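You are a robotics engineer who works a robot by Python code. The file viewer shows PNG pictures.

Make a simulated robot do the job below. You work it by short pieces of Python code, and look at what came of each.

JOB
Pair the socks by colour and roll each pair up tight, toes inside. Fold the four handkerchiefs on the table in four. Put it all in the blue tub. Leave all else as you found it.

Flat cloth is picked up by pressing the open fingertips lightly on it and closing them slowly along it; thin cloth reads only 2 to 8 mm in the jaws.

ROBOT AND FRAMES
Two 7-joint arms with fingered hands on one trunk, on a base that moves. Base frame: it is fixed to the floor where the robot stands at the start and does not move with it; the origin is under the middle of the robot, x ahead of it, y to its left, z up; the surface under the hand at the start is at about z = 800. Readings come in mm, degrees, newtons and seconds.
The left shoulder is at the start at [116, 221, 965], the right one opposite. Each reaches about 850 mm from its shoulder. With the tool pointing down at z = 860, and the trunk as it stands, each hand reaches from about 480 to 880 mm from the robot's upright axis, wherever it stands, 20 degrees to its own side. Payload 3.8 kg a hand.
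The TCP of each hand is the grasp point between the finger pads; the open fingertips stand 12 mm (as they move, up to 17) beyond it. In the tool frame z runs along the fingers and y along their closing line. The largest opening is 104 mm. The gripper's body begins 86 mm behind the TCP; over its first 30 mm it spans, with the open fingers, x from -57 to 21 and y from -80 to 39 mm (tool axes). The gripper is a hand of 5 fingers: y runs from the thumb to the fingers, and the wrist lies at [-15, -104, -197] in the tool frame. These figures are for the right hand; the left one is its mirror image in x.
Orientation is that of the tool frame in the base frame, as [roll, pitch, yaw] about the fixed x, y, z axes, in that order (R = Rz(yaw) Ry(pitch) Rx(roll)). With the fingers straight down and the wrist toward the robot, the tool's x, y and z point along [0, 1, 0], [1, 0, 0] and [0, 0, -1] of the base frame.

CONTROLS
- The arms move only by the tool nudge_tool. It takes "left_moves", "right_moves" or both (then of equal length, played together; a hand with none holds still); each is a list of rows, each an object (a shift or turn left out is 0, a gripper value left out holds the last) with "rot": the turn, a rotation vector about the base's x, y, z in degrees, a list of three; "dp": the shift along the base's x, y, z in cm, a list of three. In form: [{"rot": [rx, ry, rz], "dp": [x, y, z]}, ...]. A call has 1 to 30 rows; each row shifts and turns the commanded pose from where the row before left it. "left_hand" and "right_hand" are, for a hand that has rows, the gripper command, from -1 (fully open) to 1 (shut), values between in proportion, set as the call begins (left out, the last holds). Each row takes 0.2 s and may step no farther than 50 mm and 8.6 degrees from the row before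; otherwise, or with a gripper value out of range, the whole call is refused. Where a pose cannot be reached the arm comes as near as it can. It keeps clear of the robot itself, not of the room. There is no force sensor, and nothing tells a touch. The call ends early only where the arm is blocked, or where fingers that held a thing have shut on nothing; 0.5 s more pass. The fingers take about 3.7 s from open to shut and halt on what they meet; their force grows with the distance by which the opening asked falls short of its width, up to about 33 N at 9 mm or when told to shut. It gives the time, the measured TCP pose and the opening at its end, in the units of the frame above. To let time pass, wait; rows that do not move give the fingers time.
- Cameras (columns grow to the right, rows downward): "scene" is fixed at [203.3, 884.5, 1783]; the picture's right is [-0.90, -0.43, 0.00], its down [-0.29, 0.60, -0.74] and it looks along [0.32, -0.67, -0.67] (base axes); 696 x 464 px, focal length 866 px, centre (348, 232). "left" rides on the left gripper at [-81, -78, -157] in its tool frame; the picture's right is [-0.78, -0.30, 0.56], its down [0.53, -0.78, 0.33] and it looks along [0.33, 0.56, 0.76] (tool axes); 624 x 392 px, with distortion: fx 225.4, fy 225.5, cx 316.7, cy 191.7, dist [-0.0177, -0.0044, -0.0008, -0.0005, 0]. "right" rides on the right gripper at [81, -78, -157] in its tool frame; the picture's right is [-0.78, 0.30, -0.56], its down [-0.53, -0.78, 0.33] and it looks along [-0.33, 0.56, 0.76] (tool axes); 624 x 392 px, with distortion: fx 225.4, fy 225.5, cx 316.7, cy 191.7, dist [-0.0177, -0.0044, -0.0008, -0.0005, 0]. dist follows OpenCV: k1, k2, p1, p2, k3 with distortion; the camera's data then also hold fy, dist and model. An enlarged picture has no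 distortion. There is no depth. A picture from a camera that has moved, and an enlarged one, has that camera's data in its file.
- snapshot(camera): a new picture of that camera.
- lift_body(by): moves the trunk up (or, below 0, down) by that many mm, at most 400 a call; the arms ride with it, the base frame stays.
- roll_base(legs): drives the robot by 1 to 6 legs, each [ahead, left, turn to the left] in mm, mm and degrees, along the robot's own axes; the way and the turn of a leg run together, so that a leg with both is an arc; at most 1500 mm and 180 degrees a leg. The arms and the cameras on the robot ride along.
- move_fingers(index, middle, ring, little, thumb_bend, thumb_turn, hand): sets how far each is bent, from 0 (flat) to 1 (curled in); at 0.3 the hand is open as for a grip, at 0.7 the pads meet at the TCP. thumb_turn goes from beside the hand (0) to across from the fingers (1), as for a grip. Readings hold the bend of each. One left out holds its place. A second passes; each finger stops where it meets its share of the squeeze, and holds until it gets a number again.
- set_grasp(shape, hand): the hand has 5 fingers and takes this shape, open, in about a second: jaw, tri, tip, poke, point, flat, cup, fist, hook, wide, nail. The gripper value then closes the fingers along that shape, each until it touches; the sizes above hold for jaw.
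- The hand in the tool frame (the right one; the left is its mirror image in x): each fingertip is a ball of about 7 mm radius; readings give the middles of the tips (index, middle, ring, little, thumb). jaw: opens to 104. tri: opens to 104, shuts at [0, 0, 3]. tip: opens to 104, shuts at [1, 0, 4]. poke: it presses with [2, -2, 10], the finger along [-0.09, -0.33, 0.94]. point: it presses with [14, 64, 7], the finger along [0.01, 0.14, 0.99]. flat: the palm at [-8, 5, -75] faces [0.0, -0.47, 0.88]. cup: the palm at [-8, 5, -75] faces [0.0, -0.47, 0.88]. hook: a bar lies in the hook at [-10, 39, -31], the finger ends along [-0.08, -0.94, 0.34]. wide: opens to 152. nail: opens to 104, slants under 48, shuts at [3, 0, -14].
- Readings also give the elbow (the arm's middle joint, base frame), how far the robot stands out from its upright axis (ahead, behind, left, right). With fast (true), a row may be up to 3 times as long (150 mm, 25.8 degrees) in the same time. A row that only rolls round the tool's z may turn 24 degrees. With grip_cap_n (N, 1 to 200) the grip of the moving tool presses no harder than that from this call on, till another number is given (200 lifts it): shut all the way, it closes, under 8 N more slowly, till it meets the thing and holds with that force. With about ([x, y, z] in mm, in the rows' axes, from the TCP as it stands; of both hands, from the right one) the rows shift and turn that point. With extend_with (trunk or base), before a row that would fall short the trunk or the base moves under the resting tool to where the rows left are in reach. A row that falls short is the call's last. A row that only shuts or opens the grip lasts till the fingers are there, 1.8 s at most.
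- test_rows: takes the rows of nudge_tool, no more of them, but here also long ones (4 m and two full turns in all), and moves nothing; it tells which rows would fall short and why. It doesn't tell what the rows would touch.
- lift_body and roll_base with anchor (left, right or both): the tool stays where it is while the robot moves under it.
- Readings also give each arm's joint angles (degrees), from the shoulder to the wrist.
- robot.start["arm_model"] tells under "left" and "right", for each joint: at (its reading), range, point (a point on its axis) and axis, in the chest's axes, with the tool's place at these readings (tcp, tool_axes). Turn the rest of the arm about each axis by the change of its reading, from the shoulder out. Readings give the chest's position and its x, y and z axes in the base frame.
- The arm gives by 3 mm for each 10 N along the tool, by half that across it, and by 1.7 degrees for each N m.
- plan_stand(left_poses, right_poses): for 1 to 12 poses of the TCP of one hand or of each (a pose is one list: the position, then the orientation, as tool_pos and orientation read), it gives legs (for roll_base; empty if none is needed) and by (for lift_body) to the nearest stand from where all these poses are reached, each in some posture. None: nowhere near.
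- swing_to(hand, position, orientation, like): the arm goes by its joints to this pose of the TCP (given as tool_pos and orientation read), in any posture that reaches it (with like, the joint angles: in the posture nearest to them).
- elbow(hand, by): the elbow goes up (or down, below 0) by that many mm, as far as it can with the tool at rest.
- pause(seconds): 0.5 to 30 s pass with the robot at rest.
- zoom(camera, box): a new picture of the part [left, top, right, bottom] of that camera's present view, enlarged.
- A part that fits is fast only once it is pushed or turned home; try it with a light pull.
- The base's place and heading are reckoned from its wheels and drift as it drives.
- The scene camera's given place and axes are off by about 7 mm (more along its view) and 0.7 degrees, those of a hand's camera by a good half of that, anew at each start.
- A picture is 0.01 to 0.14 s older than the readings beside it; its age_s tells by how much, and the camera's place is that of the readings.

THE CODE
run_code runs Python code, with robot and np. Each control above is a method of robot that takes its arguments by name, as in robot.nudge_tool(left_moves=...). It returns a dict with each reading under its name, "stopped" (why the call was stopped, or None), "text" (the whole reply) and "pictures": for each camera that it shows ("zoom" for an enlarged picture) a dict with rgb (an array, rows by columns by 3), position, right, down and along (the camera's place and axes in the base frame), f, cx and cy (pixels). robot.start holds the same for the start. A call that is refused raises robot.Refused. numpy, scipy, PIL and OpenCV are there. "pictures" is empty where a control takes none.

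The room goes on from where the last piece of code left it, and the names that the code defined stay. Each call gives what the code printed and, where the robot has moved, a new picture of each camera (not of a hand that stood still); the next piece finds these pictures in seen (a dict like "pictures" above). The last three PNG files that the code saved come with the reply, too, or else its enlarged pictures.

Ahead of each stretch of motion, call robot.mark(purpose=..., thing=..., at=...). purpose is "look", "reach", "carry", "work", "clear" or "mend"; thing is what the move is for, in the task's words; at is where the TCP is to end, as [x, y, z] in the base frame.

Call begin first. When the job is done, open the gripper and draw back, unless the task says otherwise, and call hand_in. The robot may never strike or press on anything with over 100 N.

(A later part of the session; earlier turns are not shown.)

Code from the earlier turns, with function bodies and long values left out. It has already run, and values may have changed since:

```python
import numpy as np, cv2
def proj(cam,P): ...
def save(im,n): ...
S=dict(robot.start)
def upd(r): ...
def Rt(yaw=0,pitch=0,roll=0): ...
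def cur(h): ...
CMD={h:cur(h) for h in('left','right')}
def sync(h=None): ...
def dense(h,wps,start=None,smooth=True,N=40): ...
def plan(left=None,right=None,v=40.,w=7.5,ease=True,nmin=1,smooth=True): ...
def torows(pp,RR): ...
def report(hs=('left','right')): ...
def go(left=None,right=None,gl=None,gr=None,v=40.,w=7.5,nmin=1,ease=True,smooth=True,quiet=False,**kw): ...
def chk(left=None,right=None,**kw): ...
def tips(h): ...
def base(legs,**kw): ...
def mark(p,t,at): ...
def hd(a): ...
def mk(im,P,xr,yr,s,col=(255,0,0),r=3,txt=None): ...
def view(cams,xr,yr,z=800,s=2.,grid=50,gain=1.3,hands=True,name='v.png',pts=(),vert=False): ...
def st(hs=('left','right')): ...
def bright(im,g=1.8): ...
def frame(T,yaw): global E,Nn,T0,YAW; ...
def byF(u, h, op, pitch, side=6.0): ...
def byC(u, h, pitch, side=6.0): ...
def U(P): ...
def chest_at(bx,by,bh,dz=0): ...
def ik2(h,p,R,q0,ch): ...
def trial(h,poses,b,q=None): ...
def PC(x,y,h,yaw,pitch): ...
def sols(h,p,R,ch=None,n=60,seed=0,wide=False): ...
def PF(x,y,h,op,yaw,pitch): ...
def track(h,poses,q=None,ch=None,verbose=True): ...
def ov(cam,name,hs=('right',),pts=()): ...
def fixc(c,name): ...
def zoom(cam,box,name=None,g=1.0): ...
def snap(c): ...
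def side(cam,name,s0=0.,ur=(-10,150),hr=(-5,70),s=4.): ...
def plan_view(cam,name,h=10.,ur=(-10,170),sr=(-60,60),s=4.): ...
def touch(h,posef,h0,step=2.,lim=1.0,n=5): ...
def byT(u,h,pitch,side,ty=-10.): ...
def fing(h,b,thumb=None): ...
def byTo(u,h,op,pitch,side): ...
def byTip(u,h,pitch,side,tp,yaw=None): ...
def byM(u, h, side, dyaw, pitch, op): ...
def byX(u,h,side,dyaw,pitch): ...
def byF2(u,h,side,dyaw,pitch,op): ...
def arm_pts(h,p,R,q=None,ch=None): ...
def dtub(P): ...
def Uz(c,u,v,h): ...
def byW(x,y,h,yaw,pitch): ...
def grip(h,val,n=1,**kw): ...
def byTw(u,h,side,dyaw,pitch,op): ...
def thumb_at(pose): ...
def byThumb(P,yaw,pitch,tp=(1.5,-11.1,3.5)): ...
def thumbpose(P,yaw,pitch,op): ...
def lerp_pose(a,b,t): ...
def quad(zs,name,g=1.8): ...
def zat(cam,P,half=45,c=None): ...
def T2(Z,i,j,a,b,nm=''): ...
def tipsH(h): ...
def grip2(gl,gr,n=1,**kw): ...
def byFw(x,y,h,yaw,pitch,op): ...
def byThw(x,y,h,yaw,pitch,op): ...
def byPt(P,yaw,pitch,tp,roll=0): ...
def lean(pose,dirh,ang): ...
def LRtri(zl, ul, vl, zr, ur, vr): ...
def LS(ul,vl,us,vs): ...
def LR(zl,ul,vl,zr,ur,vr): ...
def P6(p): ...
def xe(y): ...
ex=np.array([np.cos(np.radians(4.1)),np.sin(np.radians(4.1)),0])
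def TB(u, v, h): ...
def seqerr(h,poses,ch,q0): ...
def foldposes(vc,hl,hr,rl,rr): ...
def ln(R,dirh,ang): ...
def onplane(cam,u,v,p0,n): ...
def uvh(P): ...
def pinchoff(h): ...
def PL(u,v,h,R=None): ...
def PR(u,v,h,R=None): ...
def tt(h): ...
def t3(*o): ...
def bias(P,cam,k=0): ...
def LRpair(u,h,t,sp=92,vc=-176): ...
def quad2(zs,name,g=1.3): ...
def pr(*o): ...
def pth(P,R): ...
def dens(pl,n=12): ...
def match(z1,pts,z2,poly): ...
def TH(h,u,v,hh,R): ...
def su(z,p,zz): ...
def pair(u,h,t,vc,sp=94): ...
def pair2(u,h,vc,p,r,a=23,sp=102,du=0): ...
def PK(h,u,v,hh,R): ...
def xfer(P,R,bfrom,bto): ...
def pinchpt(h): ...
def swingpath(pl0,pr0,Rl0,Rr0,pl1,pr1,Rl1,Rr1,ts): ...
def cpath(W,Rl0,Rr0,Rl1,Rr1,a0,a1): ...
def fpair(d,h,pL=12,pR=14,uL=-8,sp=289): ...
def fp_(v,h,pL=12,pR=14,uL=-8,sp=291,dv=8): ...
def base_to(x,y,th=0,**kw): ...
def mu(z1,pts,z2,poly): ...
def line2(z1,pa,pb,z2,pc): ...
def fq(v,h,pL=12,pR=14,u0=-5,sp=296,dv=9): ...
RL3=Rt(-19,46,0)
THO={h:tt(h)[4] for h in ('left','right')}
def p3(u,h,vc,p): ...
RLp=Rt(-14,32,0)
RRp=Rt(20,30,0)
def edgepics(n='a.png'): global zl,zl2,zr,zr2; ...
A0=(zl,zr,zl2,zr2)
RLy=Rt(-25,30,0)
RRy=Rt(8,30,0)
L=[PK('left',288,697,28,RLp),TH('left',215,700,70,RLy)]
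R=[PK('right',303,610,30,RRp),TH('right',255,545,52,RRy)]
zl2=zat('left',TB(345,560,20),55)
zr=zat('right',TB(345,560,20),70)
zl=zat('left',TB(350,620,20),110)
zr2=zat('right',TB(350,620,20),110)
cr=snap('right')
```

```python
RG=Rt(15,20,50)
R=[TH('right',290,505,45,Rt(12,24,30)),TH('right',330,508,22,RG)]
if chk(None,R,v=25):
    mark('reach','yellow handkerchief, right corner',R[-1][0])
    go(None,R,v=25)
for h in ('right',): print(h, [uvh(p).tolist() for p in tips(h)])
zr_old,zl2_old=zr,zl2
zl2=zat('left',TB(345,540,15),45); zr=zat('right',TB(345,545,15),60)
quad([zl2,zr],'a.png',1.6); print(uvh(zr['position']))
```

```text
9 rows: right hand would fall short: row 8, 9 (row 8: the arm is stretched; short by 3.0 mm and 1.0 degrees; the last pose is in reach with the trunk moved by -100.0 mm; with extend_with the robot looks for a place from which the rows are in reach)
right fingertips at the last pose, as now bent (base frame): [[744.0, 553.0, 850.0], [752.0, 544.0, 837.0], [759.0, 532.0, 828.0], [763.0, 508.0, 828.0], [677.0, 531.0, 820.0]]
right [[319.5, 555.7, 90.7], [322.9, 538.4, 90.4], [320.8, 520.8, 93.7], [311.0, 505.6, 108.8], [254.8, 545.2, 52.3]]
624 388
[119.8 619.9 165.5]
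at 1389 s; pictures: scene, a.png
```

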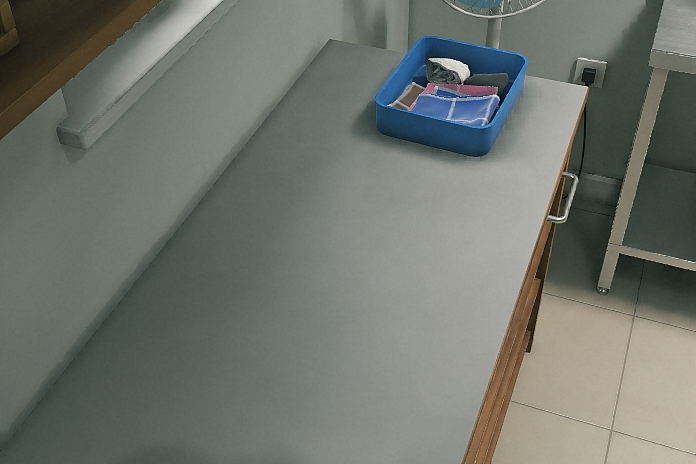

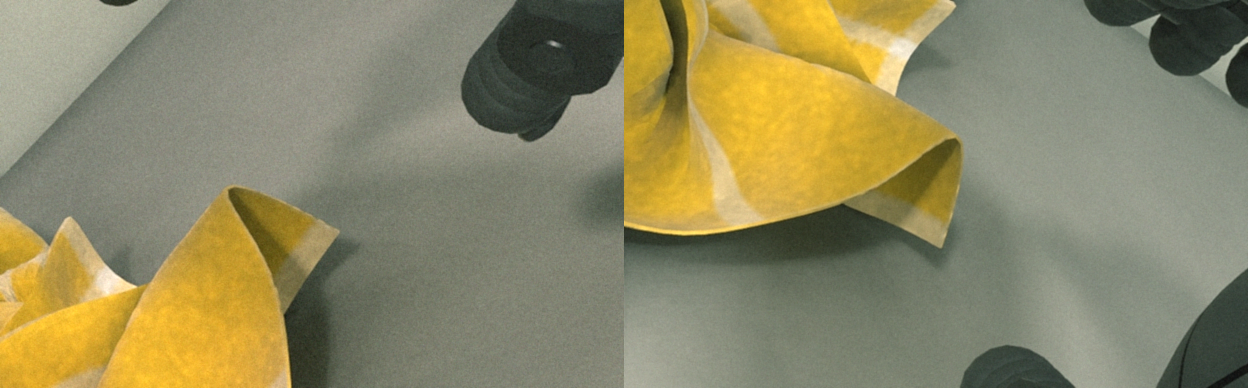

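```python
mark('reach','yellow handkerchief, right corner',TH('right',330,508,22,RG)[0])
base([[45,0,0]]); sync()
for h in ('left','right'): print(h, [uvh(p).tolist() for p in tips(h)])
R=[TH('right',312,515,42,Rt(12,24,28)),TH('right',328,508,22,RG)]
if chk(None,R,v=25):
    go(None,R,v=25)
for h in ('right',): print(h, [uvh(p).tolist() for p in tips(h)])
zl2=zat('left',TB(345,540,15),45); zr=zat('right',TB(345,545,15),60)
quad([zl2,zr],'a.png',1.6); print(uvh(zr['position']))
```

```text
base [-34.3, 608.0, 1.8] None
left [[316.2, 660.1, 108.6], [325.0, 673.8, 106.8], [332.4, 688.7, 110.3], [327.9, 708.3, 125.6], [258.9, 698.6, 68.3]]
right [[365.3, 553.5, 90.2], [368.7, 536.2, 89.9], [366.7, 518.6, 93.2], [356.9, 503.5, 108.3], [300.6, 543.0, 51.8]]
9 rows: every row is in reach
right fingertips at the last pose, as now bent (base frame): [[741.0, 553.0, 851.0], [750.0, 544.0, 838.0], [757.0, 532.0, 828.0], [761.0, 508.0, 828.0], [675.0, 531.0, 820.0]]
right: tcp [691.2 533.7 828.4] err [-0.9  0.7  0.9] rot [-0.  -0.   0.1] open 62.0 elbow [273. 328. 937.] q [ 61  16 -23  43  98 -51 -30]
right [[394.7, 525.4, 54.2], [403.1, 516.6, 41.4], [410.2, 503.4, 32.3], [411.0, 479.4, 31.4], [327.3, 508.7, 23.5]]
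624 388
[232.7 418.6 163. ]
at 1393 s; pictures: scene, right, left, a.png
```

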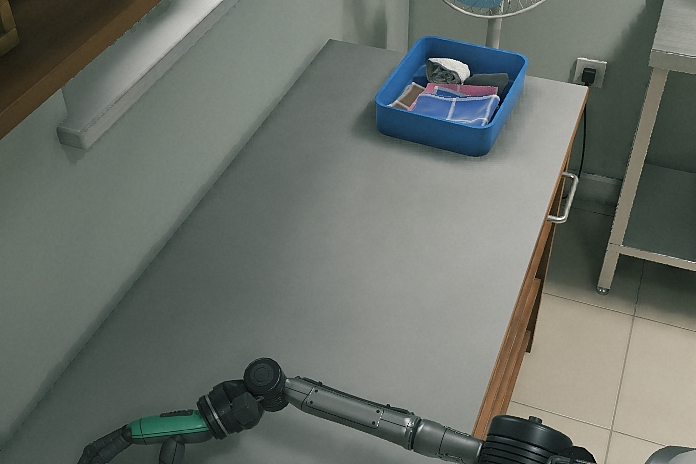

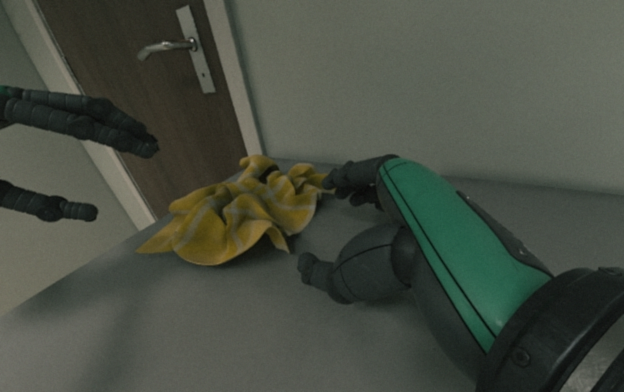

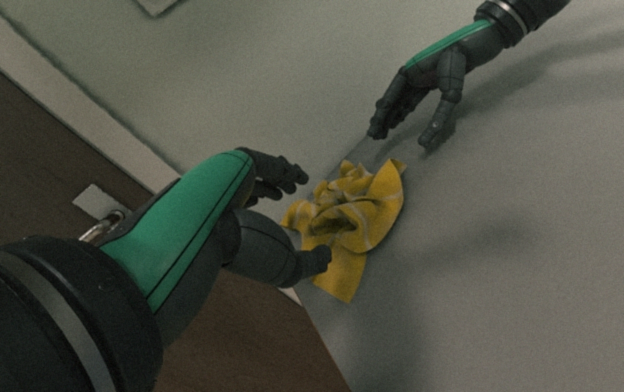

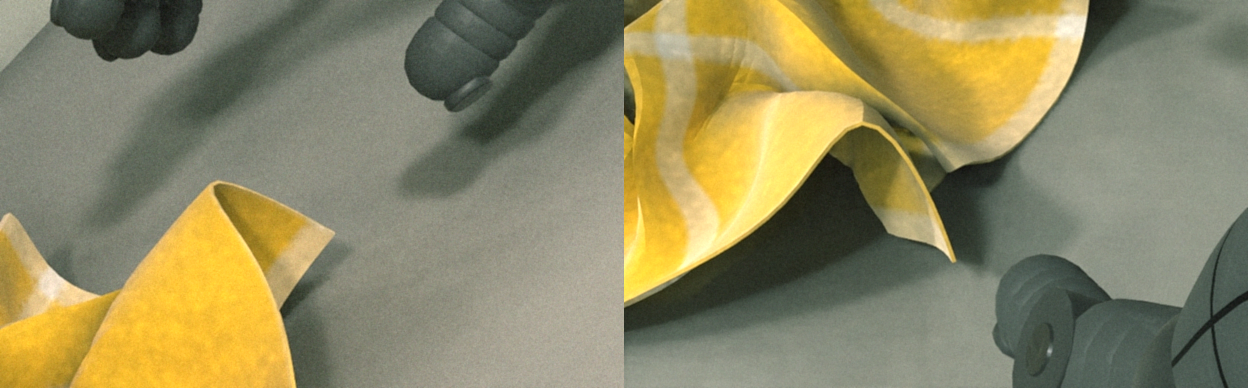

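```python
print('corner',t3((zr_old,354,282),(zr,332,262)),t3((zl2,334,234),(zr,332,262)))
print('apex',t3((zr_old,364,187),(zr,238,124)),t3((zl2,217,182),(zr,238,124)))
print('stripe',t3((zr_old,182,263),(zr,80,259)))
print('side',mu(zr,[(300,243),(264,234)],zr_old,[(354,282),(310,263),(272,246),(200,215)]),mu(zr,[(300,243),(264,234)],zl2,[(334,234),(310,272),(285,310),(260,350)]))
print('near',mu(zr,[(310,205),(285,160),(200,150),(150,205)],zr_old,[(354,282),(365,230),(369,195),(364,187),(330,207),(290,234),(240,253),(182,263)]))
cr=snap('right')
print('thumb', t3((cr,*proj(cr,tips('right')[4])),(zl2,445,60)), uvh(tips('right')[4]))
```

```text
corner (array([337.5, 537. ,   8.4]), np.float64(0.2)) (array([341.7, 540.9,   5.3]), np.float64(2.1))
apex (array([338.5, 553.3,  35. ]), np.float64(0.1)) (array([341. , 555.8,  33.8]), np.float64(1.3))
stripe (array([315.1, 582.9,   5.2]), np.float64(2.8))
side [([343.0, 551.0, 1.0], 0.0), ([343.0, 562.0, -1.0], 0.0)] [([338.0, 545.0, 10.0], 0.4), ([335.0, 551.0, 11.0], 0.0)]
near [([352.0, 555.0, 3.0], 0.2), ([341.0, 547.0, 27.0], 0.0), ([332.0, 557.0, 33.0], 0.1), ([322.0, 563.0, 25.0], 0.1)]
thumb (array([329.7, 510.4,  22.3]), np.float64(1.4)) [327.3 508.7  23.5]
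at 1393 s; pictures: none, as the robot has not moved
```

```python
R=[TH('right',325,528,13,RG),TH('right',327,547,10.5,RG),TH('right',336,553,10,RG)]
if chk(None,R,v=12):
    go(None,R,v=12)
for h in ('right',): print(h, [uvh(p).tolist() for p in tips(h)])
zl2=zat('left',TB(345,545,15),45); zr=zat('right',TB(345,545,15),60)
quad([zl2,zr],'a.png',1.6)
```

```text
6 rows: every row is in reach
right fingertips at the last pose, as now bent (base frame): [[746.0, 598.0, 838.0], [754.0, 590.0, 826.0], [762.0, 578.0, 817.0], [765.0, 554.0, 816.0], [680.0, 577.0, 808.0]]
right: tcp [695.8 578.7 816.2] err [-1.   0.2  0.7] rot [-0.2 -0.   0. ] open 62.0 elbow [281. 356. 941.] q [ 62  10 -24  38  96 -48 -32]
right [[402.6, 569.8, 41.9], [411.0, 560.9, 29.2], [418.0, 547.7, 20.1], [418.7, 523.7, 19.2], [335.1, 553.1, 11.3]]
624 388
at 1394 s; pictures: scene, right, a.png
```

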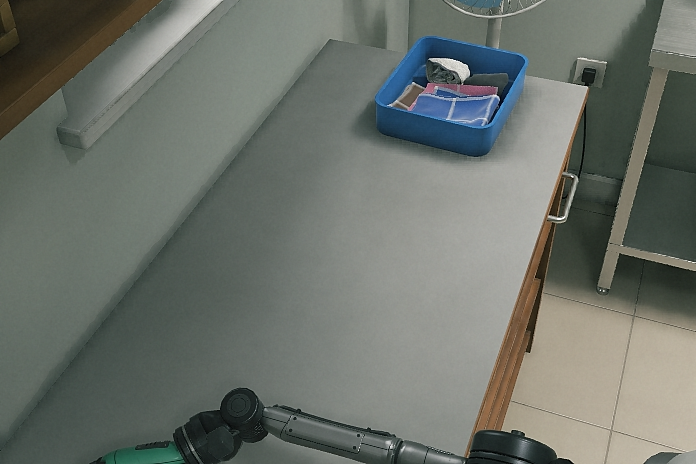

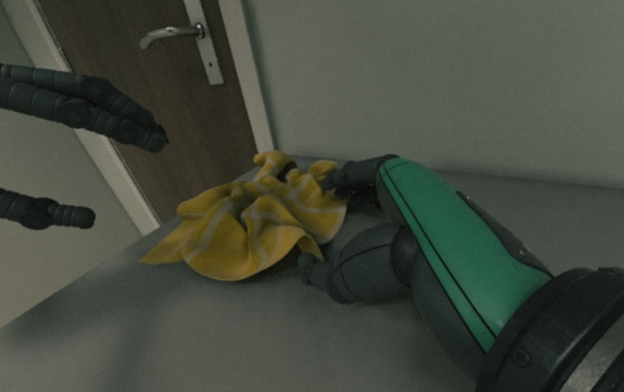

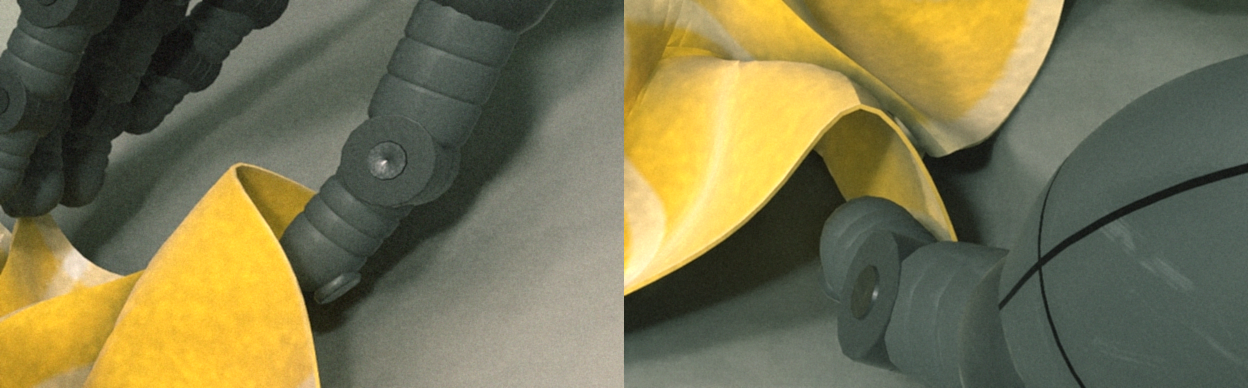

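```python
upd(robot.move_fingers(hand='right',index=.80,middle=.78))
upd(robot.pause(seconds=1.0))
upd(robot.move_fingers(hand='right',thumb_bend=.72))
report(('right',))
for h in ('right',): print(h, [uvh(p).tolist() for p in tips(h)], S['right_bend'])
zl2=zat('left',TB(345,545,15),45); zr=zat('right',TB(345,545,15),60)
quad([zl2,zr],'a.png',1.6)
```

```text
right: tcp [696.1 578.6 815.8] err [-0.7  0.1  0.3] rot [-0.2 -0.   0. ] open 1.7 elbow [281. 356. 941.] q [ 62  10 -24  38  96 -48 -32]
right [[343.8, 547.4, 25.3], [348.2, 537.9, 16.0], [418.3, 547.5, 19.7], [419.0, 523.5, 18.8], [338.1, 553.7, 10.8]] [0.77, 0.78, 0.3, 0.3, 0.67, 1.0]
624 388
at 1398 s; pictures: scene, right, a.png
```

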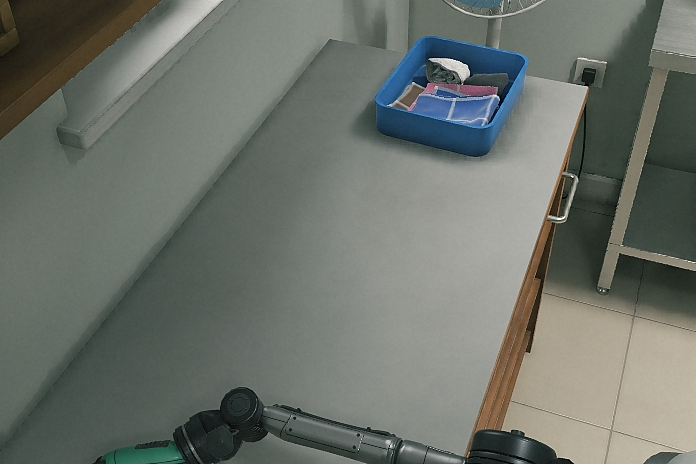

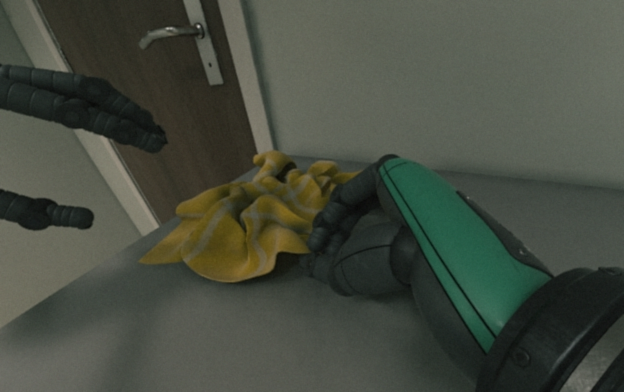

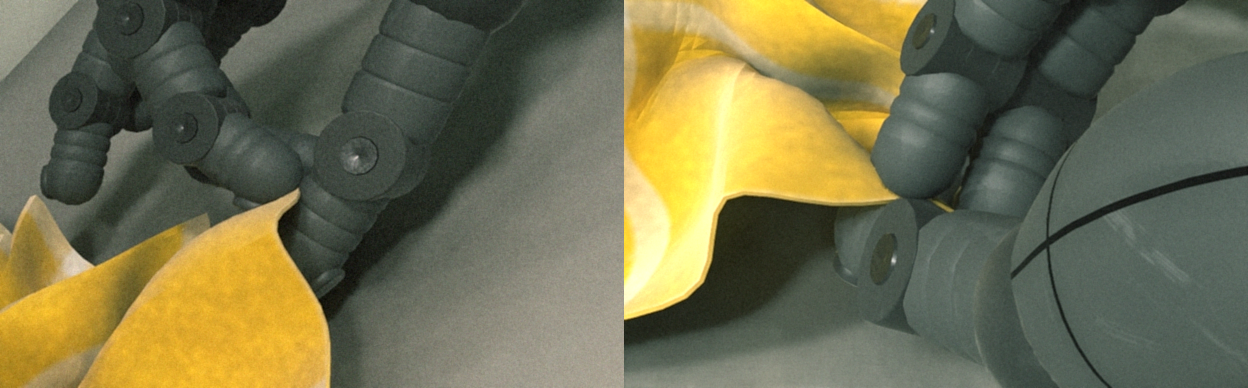

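```python
print(np.round(tt('right'),1))
oR=pinchoff('right'); print(uvh(pinchpt('right')))
mark('carry','yellow handkerchief',PR(332,555,55,RG)[0])
go(None,[PR(338,553,32,RG),PR(330,556,55,RG)],v=10)
zl2=zat('left',pinchpt('right'),45); zr=zat('right',pinchpt('right'),60)
quad([zl2,zr],'a.png',1.6)
```

```text
[[  4.1  -6.1  -9.3]
 [ -9.8  -7.  -10.9]
 [-28.1  60.7  -0.5]
 [-43.   56.8 -19. ]
 [ -0.5 -15.2   4.1]]
[341.  550.6  18. ]
right: tcp [684.2 583.4 852.9] err [-0.6  0.1  0.1] rot [-0.4 -0.  -0. ] open 1.7 elbow [268. 334. 929.] q [ 59  15 -27  53  91 -46 -19]
624 388
at 1399 s; pictures: scene, right, a.png
```

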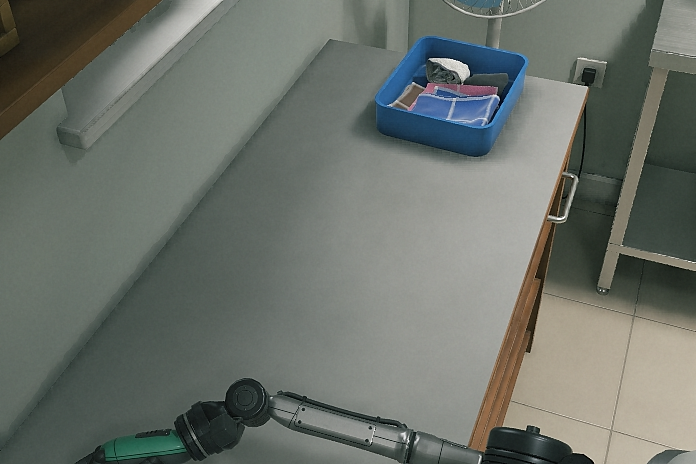

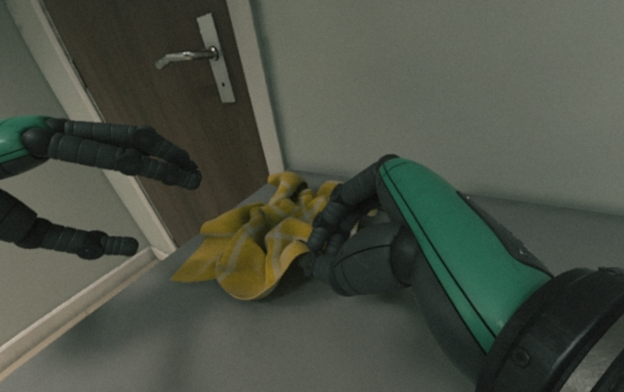

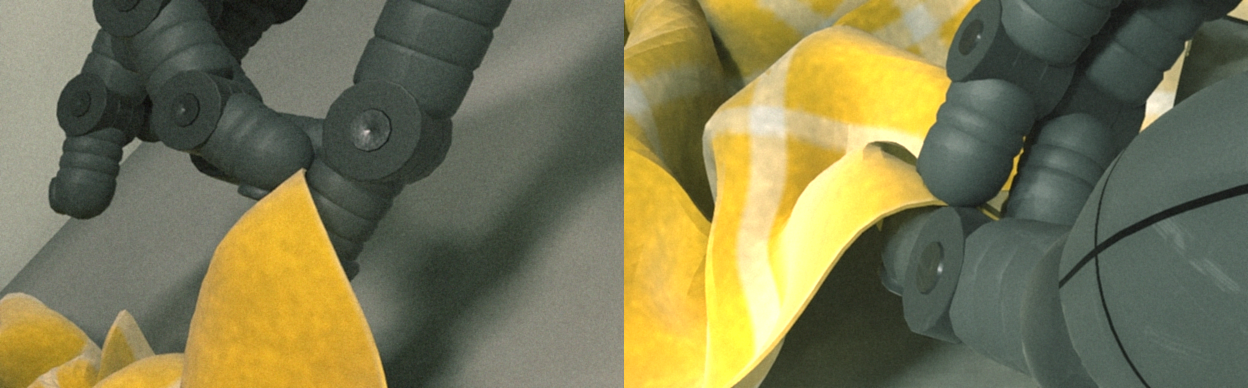

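```python
mark('mend','yellow handkerchief, deeper bite on the right corner',PR(341,551,19,RG)[0])
go(None,[PR(338,552,32,RG),PR(340,549,20,RG)],v=12)
upd(robot.move_fingers(hand='right',index=.55,middle=.55))
for h in ('right',): print(h, [uvh(p).tolist() for p in tips(h)], S['right_bend'])
zl2=zat('left',TB(345,545,15),45); zr=zat('right',TB(345,545,15),60)
quad([zl2,zr],'a.png',1.6)
```

```text
right: tcp [694.2 577.1 818.5] err [-1.   0.1  0.7] rot [-0.1 -0.1  0. ] open 1.7 elbow [278. 354. 938.] q [ 62  10 -23  40  95 -48 -31]
right [[367.8, 561.7, 29.3], [372.8, 552.0, 16.4], [416.7, 546.3, 21.5], [417.4, 522.3, 20.7], [345.4, 553.8, 19.5]] [0.61, 0.62, 0.3, 0.3, 0.73, 1.0]
624 388
at 1402 s; pictures: scene, right, a.png
```

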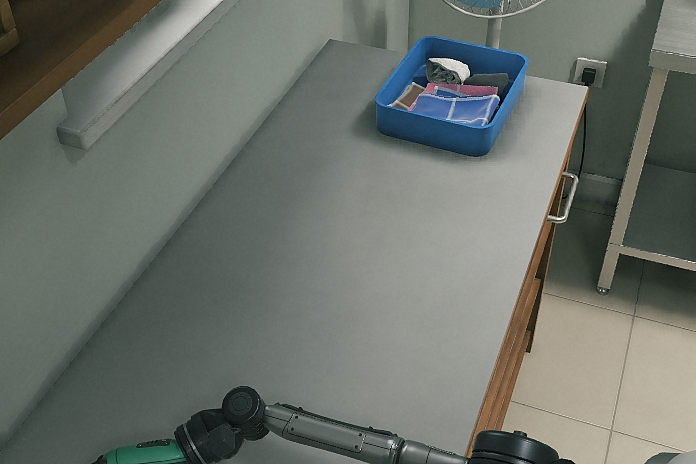

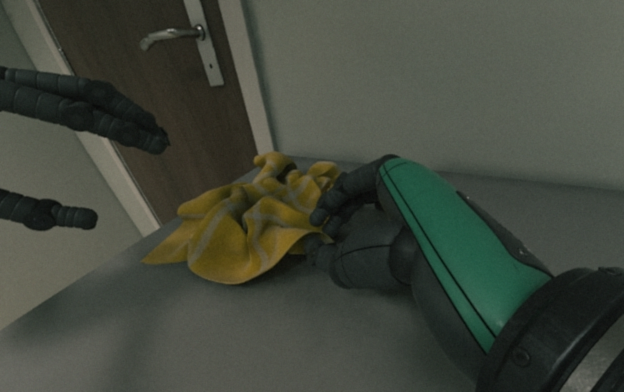

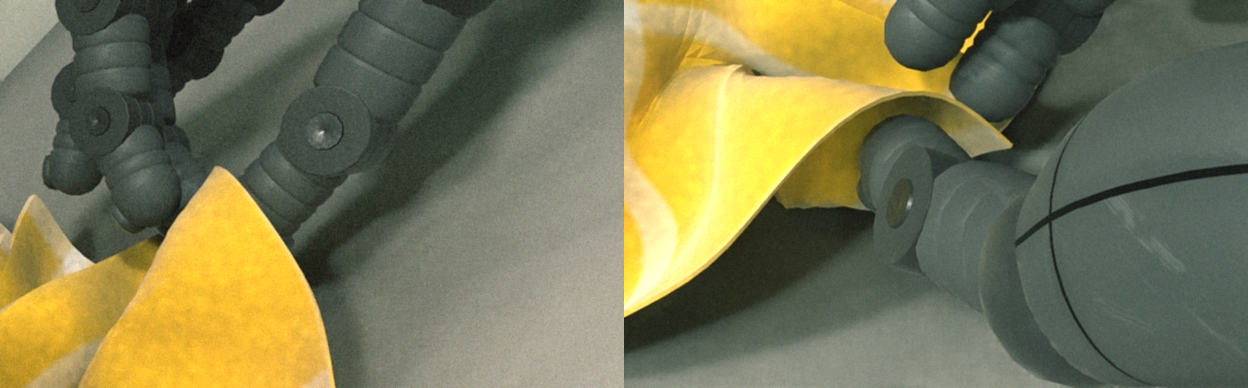

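```python
P,Rm=cur('right')
def tool(h,p): 
    P,Rm=cur(h); return np.round(Rm.T@(TB(*p)-P),1)
m=mu(zl2,[(219,167),(245,190),(270,222),(300,272)],zr,[(388,147),(345,108),(300,93),(260,98),(220,123),(180,165),(140,210),(90,255),(0,317)])
print(m,[tool('right',x[0]) for x in m])
print(np.round(tt('right'),1))
o=np.array(zr['position']); 
for hh in (5,10,15,20,25): p=su(zr,(388,147),797+hh); print(p,tool('right',p))
```

```text
[([354.0, 552.0, 29.0], 1.4), ([361.0, 547.0, 18.0], 0.0), ([335.0, 561.0, 26.0], 0.0), ([326.0, 567.0, 19.0], 0.1)] [array([ 4.4,  6.5, -4.9]), array([-9. ,  8.3, -1.8]), array([ 14.8, -10.5,   2.7]), array([ 16.7, -20.1,  11. ])]
[[  5.1  21.    3.5]
 [-11.8  19.5   4. ]
 [-28.1  60.7  -0.5]
 [-43.   56.8 -19. ]
 [  1.9  -4.4   1.6]]
[368. 545.   5.] [-22.2   9.9   5. ]
[364. 542.  10.] [-18.8   7.4  -0.7]
[360. 540.  15.] [-14.9   5.1  -5.6]
[355. 537.  20.] [-11.2   1.6 -11.3]
[351. 534.  25.] [ -7.8  -0.9 -17. ]
at 1402 s; pictures: none, as the robot has not moved
```

```python
P0,R0_=CMD['right']
go(None,[(P0+R0_@np.array([-1,0,8.]),R0_)],v=8)
zr=zat('right',TB(348,550,18),60); zl2=zat('left',TB(348,550,18),45)
upd(robot.move_fingers(hand='right',index=.76,middle=.76))
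upd(robot.pause(seconds=.8))
print(np.round(tt('right'),1),S['right_bend'],S['right_opening'])
zr_b=zat('right',TB(348,550,18),60); zl2_b=zat('left',TB(348,550,18),45)
quad([zl2,zr,zl2_b,zr_b],'a.png',1.6)
```

```text
right: tcp [695.6 582.9 812.2] err [-0.2  0.1 -0. ] rot [-0.1 -0.1  0. ] open 15.1 elbow [281. 360. 940.] q [ 62   9 -23  37  96 -47 -33]
[[  5.2   2.3  -2.3]
 [-10.9  -3.1  -6.5]
 [-28.1  60.7  -0.5]
 [-43.   56.8 -19. ]
 [ -0.6 -10.4   2.7]] [0.73, 0.75, 0.3, 0.3, 0.69, 1.0] 0.0
624 388
at 1405 s; pictures: scene, right, a.png
```

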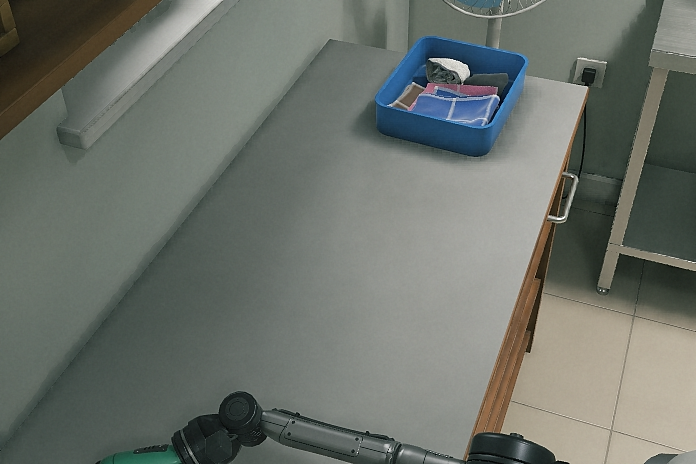

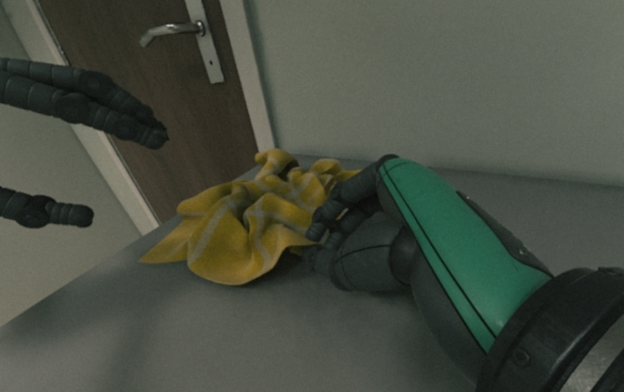

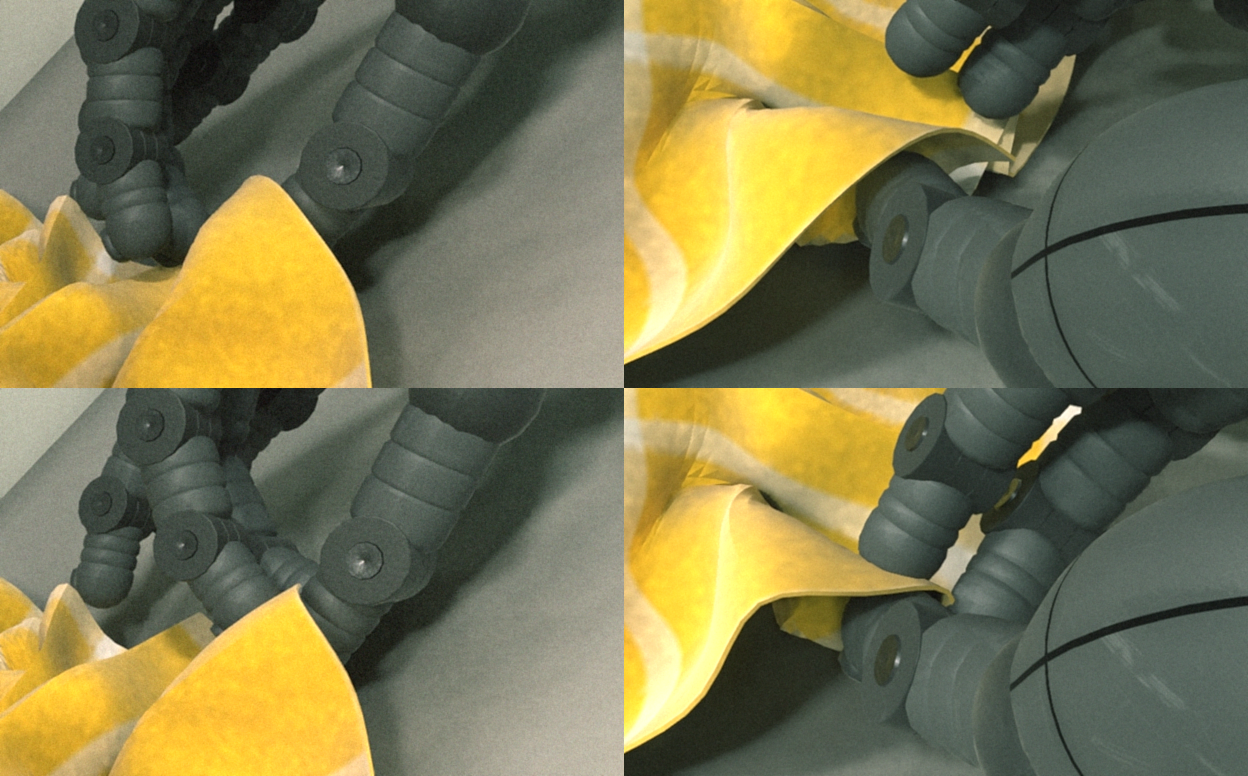

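```python
oR=pinchoff('right'); print(uvh(pinchpt('right')))
RH=Rt(28,26,10); RW=Rt(-22,28,-55)
R=[PR(340,560,70,Rt(16,20,44)),PR(305,565,210,Rt(20,22,30)),PR(255,535,370,Rt(25,25,17)),PR(238,505,468,RH)]
L=[TH('left',240,705,100,Rt(-25,30,-10)),TH('left',205,715,140,Rt(-24,29,-28)),TH('left',180,715,170,Rt(-23,28,-45)),TH('left',172,700,180,RW)]
ok=chk(L,R,v=30)
```

```text
[346.9 558.4  15.6]
17 rows: every row is in reach
left fingertips at the last pose, as now bent (base frame): [[565.0, 686.0, 1019.0], [574.0, 691.0, 1006.0], [584.0, 699.0, 996.0], [591.0, 724.0, 993.0], [504.0, 713.0, 978.0]]
right fingertips at the last pose, as now bent (base frame): [[588.0, 526.0, 1271.0], [591.0, 509.0, 1269.0], [652.0, 524.0, 1289.0], [652.0, 503.0, 1302.0], [583.0, 519.0, 1260.0]]
at 1405 s; pictures: scene
```

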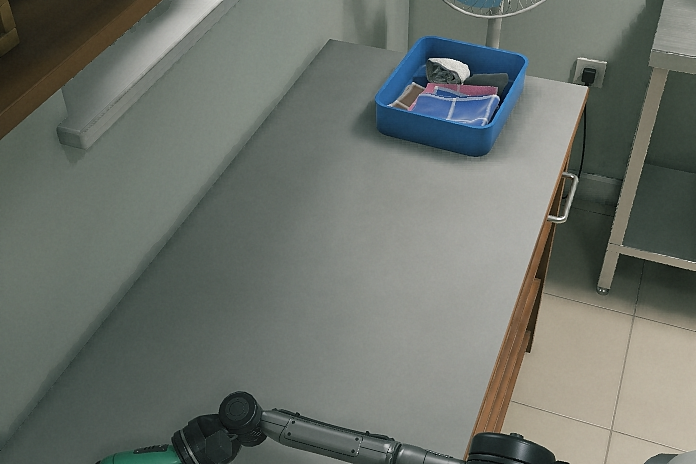

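```python
cl=snap('left'); P,Rm=cur('left')
old=dict(cl); P0=np.array([346.8,-77.3,787.6]); A=RL3@Rm.T
old['position']=P0+A@(np.array(cl['position'])-P)
for k in ('right','down','along'): old[k]=A@np.array(cl[k])
for p in [(97,97),(100,125),(88,105),(55,22),(40,35)]:
    print(p,np.round(uvh(onplane(old,*p,TB(575,0,0),ex))))
cs=snap('scene')
for z in (1350,1400,1450,1500,1550):
    print(z,[su(cs,p,z) for p in [(0,120),(145,0)]],[su(old,p,z) for p in [(50,75),(10,55),(0,50)]])
zs=zoom('scene',[0,0,260,173]); save(bright(zs['rgb'],1.5),'a.png')
```

```text
(97, 97) [575. 241. 610.]
(100, 125) [575. 290. 536.]
(88, 105) [575. 279. 606.]
(55, 22) [575. 199. 870.]
(40, 35) [575. 261. 866.]
1350 [array([411., 417., 553.]), array([411., 179., 553.])] [array([353., 203., 553.]), array([264., 197., 553.]), array([245., 196., 553.])]
1400 [array([351., 471., 603.]), array([351., 261., 603.])] [array([410., 231., 603.]), array([313., 225., 603.]), array([292., 223., 603.])]
1450 [array([291., 525., 653.]), array([291., 342., 653.])] [array([467., 259., 653.]), array([361., 252., 653.]), array([338., 251., 653.])]
1500 [array([231., 579., 703.]), array([231., 424., 703.])] [array([524., 288., 703.]), array([409., 280., 703.]), array([384., 278., 703.])]
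1550 [array([171., 633., 753.]), array([171., 505., 753.])] [array([581., 316., 753.]), array([458., 308., 753.]), array([431., 306., 753.])]
at 1405 s; pictures: a.png
```

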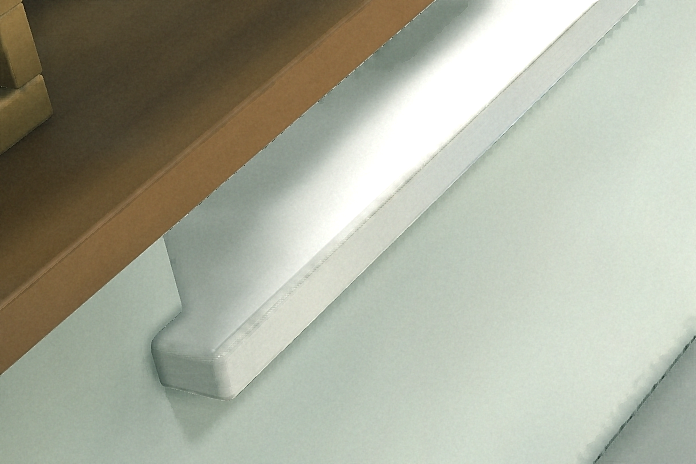

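```python
mark('carry','yellow handkerchief',R[-1][0])
go(L,R,v=30)
upd(robot.pause(seconds=1.0))
zl=zat('left',TB(235,520,200),150); zr=zat('right',TB(235,520,250),110)
quad([zl,zr],'a.png',1.5)
```

```text
left: tcp [520.  709.3 988.1] err [-0.7  0.3  0.7] rot [ 0.  -0.  -0.2] open 62.9 elbow [ 186. 1072. 1141.] q [ 120   59 -126  100   29   31  108]
right: tcp [ 589.5  522.3 1267. ] err [-1.1  0.6  0.4] rot [-0.1  0.1  0. ] open 0.0 elbow [ 302.  267. 1133.] q [103  30 -36  81  69 -81  17]
624 388
at 1410 s; pictures: scene, right, left, a.png
```

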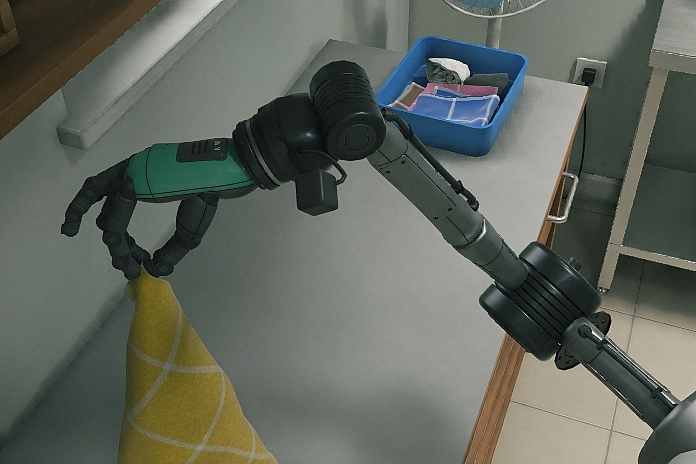

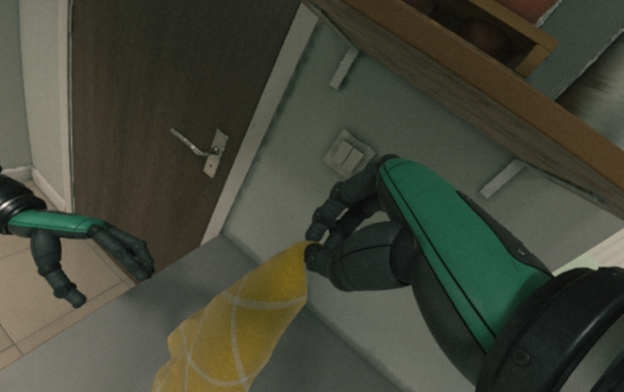

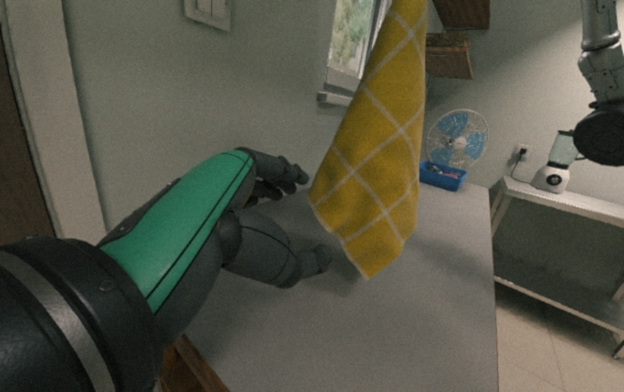

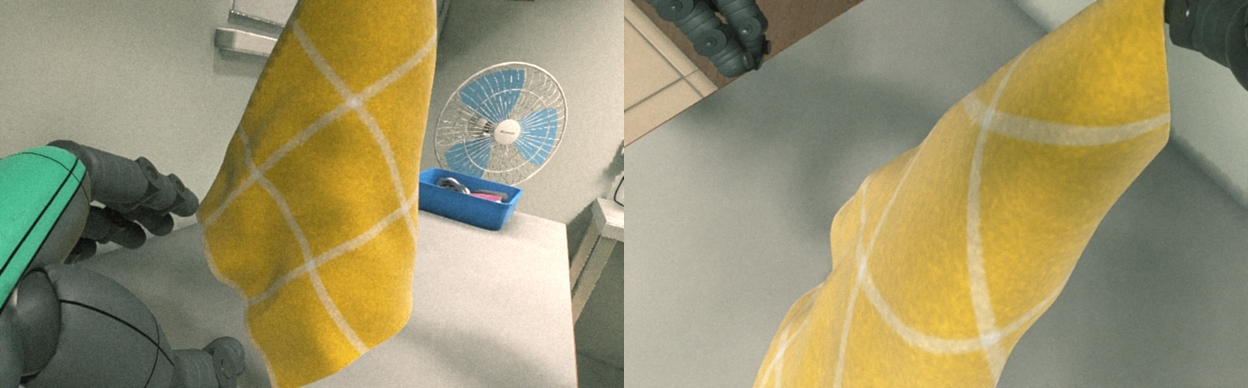

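```python
BF=(-62,-70,15)
mark('carry','yellow handkerchief',TB(180,-25,468))
base_to(*BF); sync()
print(uvh(pinchpt('right')),[uvh(p).tolist() for p in tips('left')])
pp=uvh(pinchpt('right'))
for yaw in (-10,-25,-40):
    for du,dv in ((20,-40),(20,-100)):
        print(yaw,du,dv,end=' '); chk(None,[PR(pp[0]+du,pp[1]+dv,pp[2],Rt(yaw,30,10))],v=30)
```

```text
base [-67.2, -80.4, 15.3] None
[170.7 -26.5 468.4] [[123.5, 130.8, 221.8], [131.8, 136.7, 208.9], [140.9, 147.2, 199.0], [143.3, 172.2, 196.3], [57.8, 148.6, 179.8]]
-10 20 -40 8 rows: every row is in reach
right fingertips at the last pose, as now bent (base frame): [[583.0, -50.0, 1270.0], [576.0, -66.0, 1269.0], [632.0, -92.0, 1293.0], [618.0, -108.0, 1305.0], [576.0, -53.0, 1260.0]]
-10 20 -100 8 rows: every row is in reach
right fingertips at the last pose, as now bent (base frame): [[588.0, -110.0, 1270.0], [581.0, -126.0, 1269.0], [636.0, -152.0, 1293.0], [622.0, -168.0, 1305.0], [580.0, -114.0, 1260.0]]
-25 20 -40 10 rows: every row is in reach
right fingertips at the last pose, as now bent (base frame): [[584.0, -51.0, 1270.0], [573.0, -65.0, 1269.0], [620.0, -104.0, 1293.0], [602.0, -116.0, 1305.0], [576.0, -53.0, 1260.0]]
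-25 20 -100 10 rows: every row is in reach
right fingertips at the last pose, as now bent (base frame): [[588.0, -110.0, 1270.0], [577.0, -125.0, 1269.0], [624.0, -164.0, 1293.0], [607.0, -176.0, 1305.0], [580.0, -112.0, 1260.0]]
-40 20 -40 12 rows: every row is in reach
right fingertips at the last pose, as now bent (base frame): [[584.0, -52.0, 1270.0], [570.0, -63.0, 1269.0], [605.0, -113.0, 1293.0], [585.0, -120.0, 1306.0], [576.0, -52.0, 1260.0]]
-40 20 -100 12 rows: every row is in reach
right fingertips at the last pose, as now bent (base frame): [[589.0, -112.0, 1270.0], [574.0, -123.0, 1269.0], [609.0, -173.0, 1293.0], [590.0, -180.0, 1306.0], [580.0, -112.0, 1260.0]]
at 1416 s; pictures: scene, right, left
```

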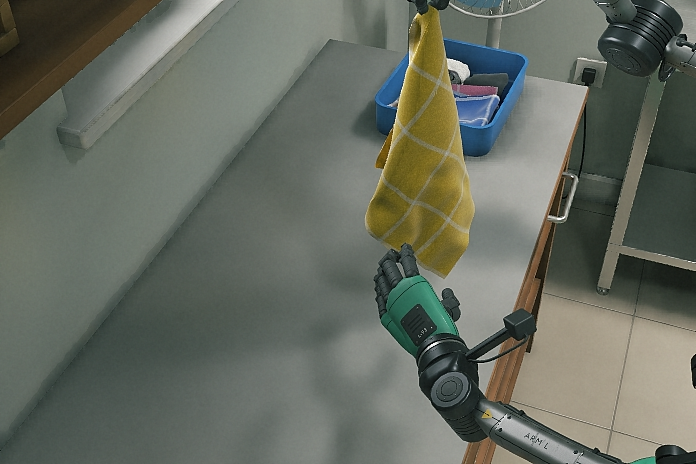

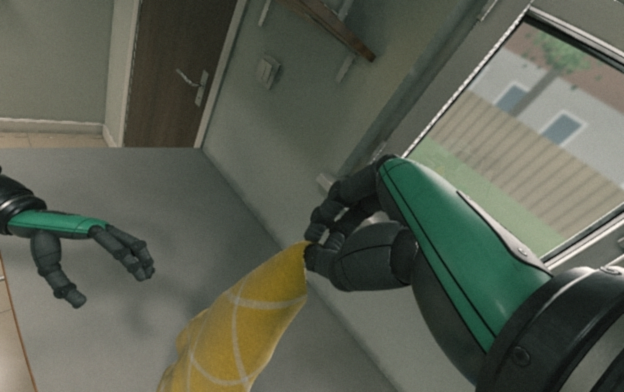

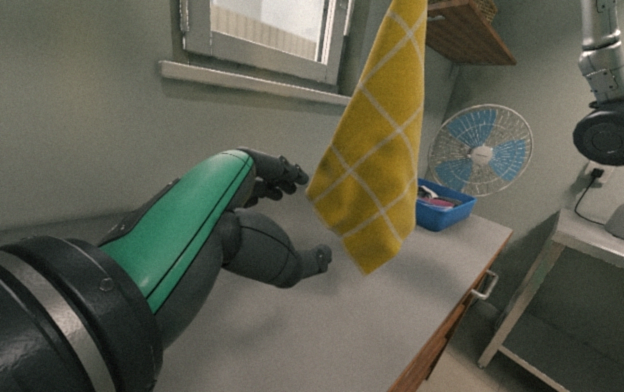

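```python
R=[PR(178,-40,468,Rt(5,28,10)),PR(190,-60,468,Rt(-40,30,10))]
mark('work','yellow handkerchief, turn its free corner toward the left hand',R[-1][0])
go(None,R,v=30,w=6.5)
upd(robot.pause(seconds=1.5))
zl=zat('left',TB(180,-60,200),130); zs=zat('scene',TB(180,-60,220),190)
quad([zl,zs],'a.png',1.5)
```

```text
right: tcp [ 580.3  -49.8 1266.9] err [0.  0.7 0.1] rot [-0.2  0.2  0.1] open 0.0 elbow [ 314. -250. 1238.] q [ 128   14  -80   70   35 -115   82]
624 388
at 1421 s; pictures: scene, right, a.png
```

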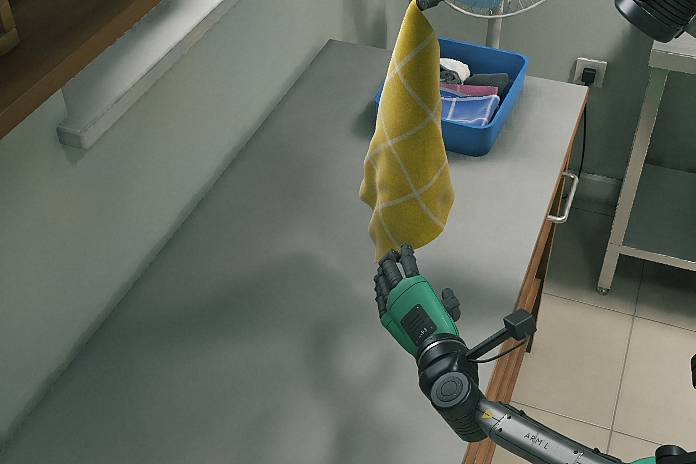

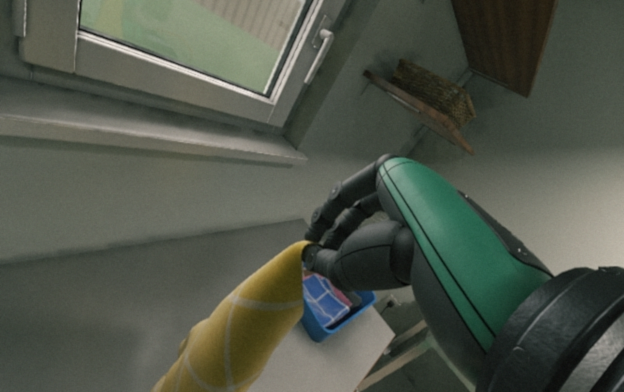

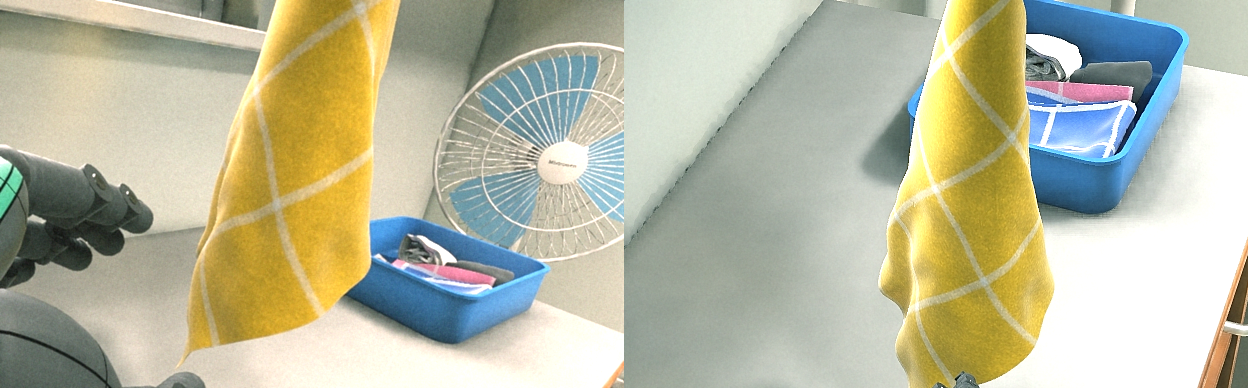

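```python
print(robot.start['arm_model']['right'] if 0 else [(j['range']) for j in robot.start['arm_model']['right']['joints']] if 'joints' in robot.start['arm_model']['right'] else robot.start['arm_model']['right'])
print(S['chest position'])
for (u,v) in ((150,40),(150,120),(110,80)):
    for yaw,p,r in ((105,25,10),(125,25,10),(125,15,15)):
        R=[PR(180,-40,468,Rt(10,28,10)),PR((180+u)/2,(v-40)/2,468,Rt(60,26,10)),PR(u,v,468,Rt(yaw,p,r))]
        print(u,v,yaw,p,r,end=' '); 
        pl=plan(None,R,v=30,w=7.5); pp_,RR_=pl['right']; idx=np.unique(np.round(np.linspace(0,len(pp_)-1,min(len(pp_),31))).astype(int))
        print(robot.test_rows(right_moves=torows(pp_[idx],RR_[idx]))['text'].split('\n')[0][:260])
```

```text
{'at': [130.83, 47.07, -69.87, 96.8, -101.42, 98.03, -133.25], 'range': [[-66.0, 170.0], [-23.0, 147.0], [-147.0, 147.0], [2.0, 144.0], [-164.0, 164.0], [-115.0, 115.0], [-172.0, 172.0]], 'point': [[39.6, -152.1, 0.1], [39.6, -221.1, 0.1], [84.7, -285.3, 39.2], [198.7, -416.1, 151.2], [239.2, -359.6, 235.3], [290.9, -198.6, 380.7], [338.0, -198.7, 352.3]], 'axis': [[0.0, -1.0, 0.0], [0.6541, 0.0, -0.7564], [0.5152, -0.7322, 0.4455], [-0.8048, -0.2344, 0.5454], [0.2319, 0.7216, 0.6523], [-0.3762, 0.6849, -0.624], [0.8559, -0.001, -0.5172]], 'slides': [False, False, False, False, False, False, False], 'tcp': [461.3, -183.9, 236.5], 'tool_axes': [[0.0007, 1.0, -0.0008], [0.9281, -0.0003, 0.3723], [0.3723, -0.001, -0.9281]]}
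[-40.5, -70.7, 1108.9]
150 40 105 25 10 right hand would fall short: row 19, 20, 21 (row 19: the arm is stretched; short by 5.0 mm and 5.0 degrees; no clear posture reaches the last pose from here; it does with the base 100.0 mm ahead and 0.0 to the left; it does with the tool turned by [25.0, -12.0
150 40 125 25 10 right hand would fall short: row 19, 20, 21, 22, 23, 24 (row 19: the arm is stretched; short by 2.0 mm and 3.0 degrees; no clear posture reaches the last pose from here; it does with the base 200.0 mm ahead and 0.0 to the left; with extend_with the robot looks
150 40 125 15 15 right hand would fall short: row 19, 20, 21, 22, 23, 24 (row 19: the arm is stretched; short by 5.0 mm and 7.0 degrees; no clear posture reaches the last pose from here; it does with the base 200.0 mm ahead and 0.0 to the left; with extend_with the robot looks
150 120 105 25 10 right hand would fall short: row 18, 19, 20, 21 (row 18: the arm is stretched; short by 4.0 mm and 2.0 degrees; no clear posture reaches the last pose from here; it does with the base 100.0 mm ahead and 0.0 to the left and the trunk moved by 150.0; with extend
150 120 125 25 10 right hand would fall short: row 19, 20, 21, 22, 23, 24 (row 19: the arm is stretched; short by 10.0 mm and 7.0 degrees; no clear posture reaches the last pose from here; it does with the base 200.0 mm ahead and 0.0 to the left; with extend_with the robot look
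150 120 125 15 15 right hand would fall short: row 18, 19, 20, 21, 22, 23, 24 (row 18: the arm is stretched; short by 7.0 mm and 5.0 degrees; no clear posture reaches the last pose from here; it does with the base 200.0 mm ahead and 0.0 to the left and the trunk moved by 150.0;
110 80 105 25 10 right hand would fall short: row 20, 21 (row 20: the arm is stretched; short by 5.0 mm and 3.0 degrees; the last pose is in reach with the trunk moved by 200.0 mm; with extend_with the robot looks for a place from which the rows are in reach)
110 80 125 25 10 right hand would fall short: row 21, 22, 23, 24 (row 21: the arm is stretched; short by 7.0 mm and 7.0 degrees; no clear posture reaches the last pose from here; it does with the base 200.0 mm ahead and 0.0 to the left; with extend_with the robot looks for a p
110 80 125 15 15 right hand would fall short: row 20, 21, 22, 23, 24 (row 20: the arm is stretched; short by 7.0 mm and 7.0 degrees; no clear posture reaches the last pose from here; it does with the base 200.0 mm ahead and 0.0 to the left; with extend_with the robot looks for
at 1421 s; pictures: scene
```

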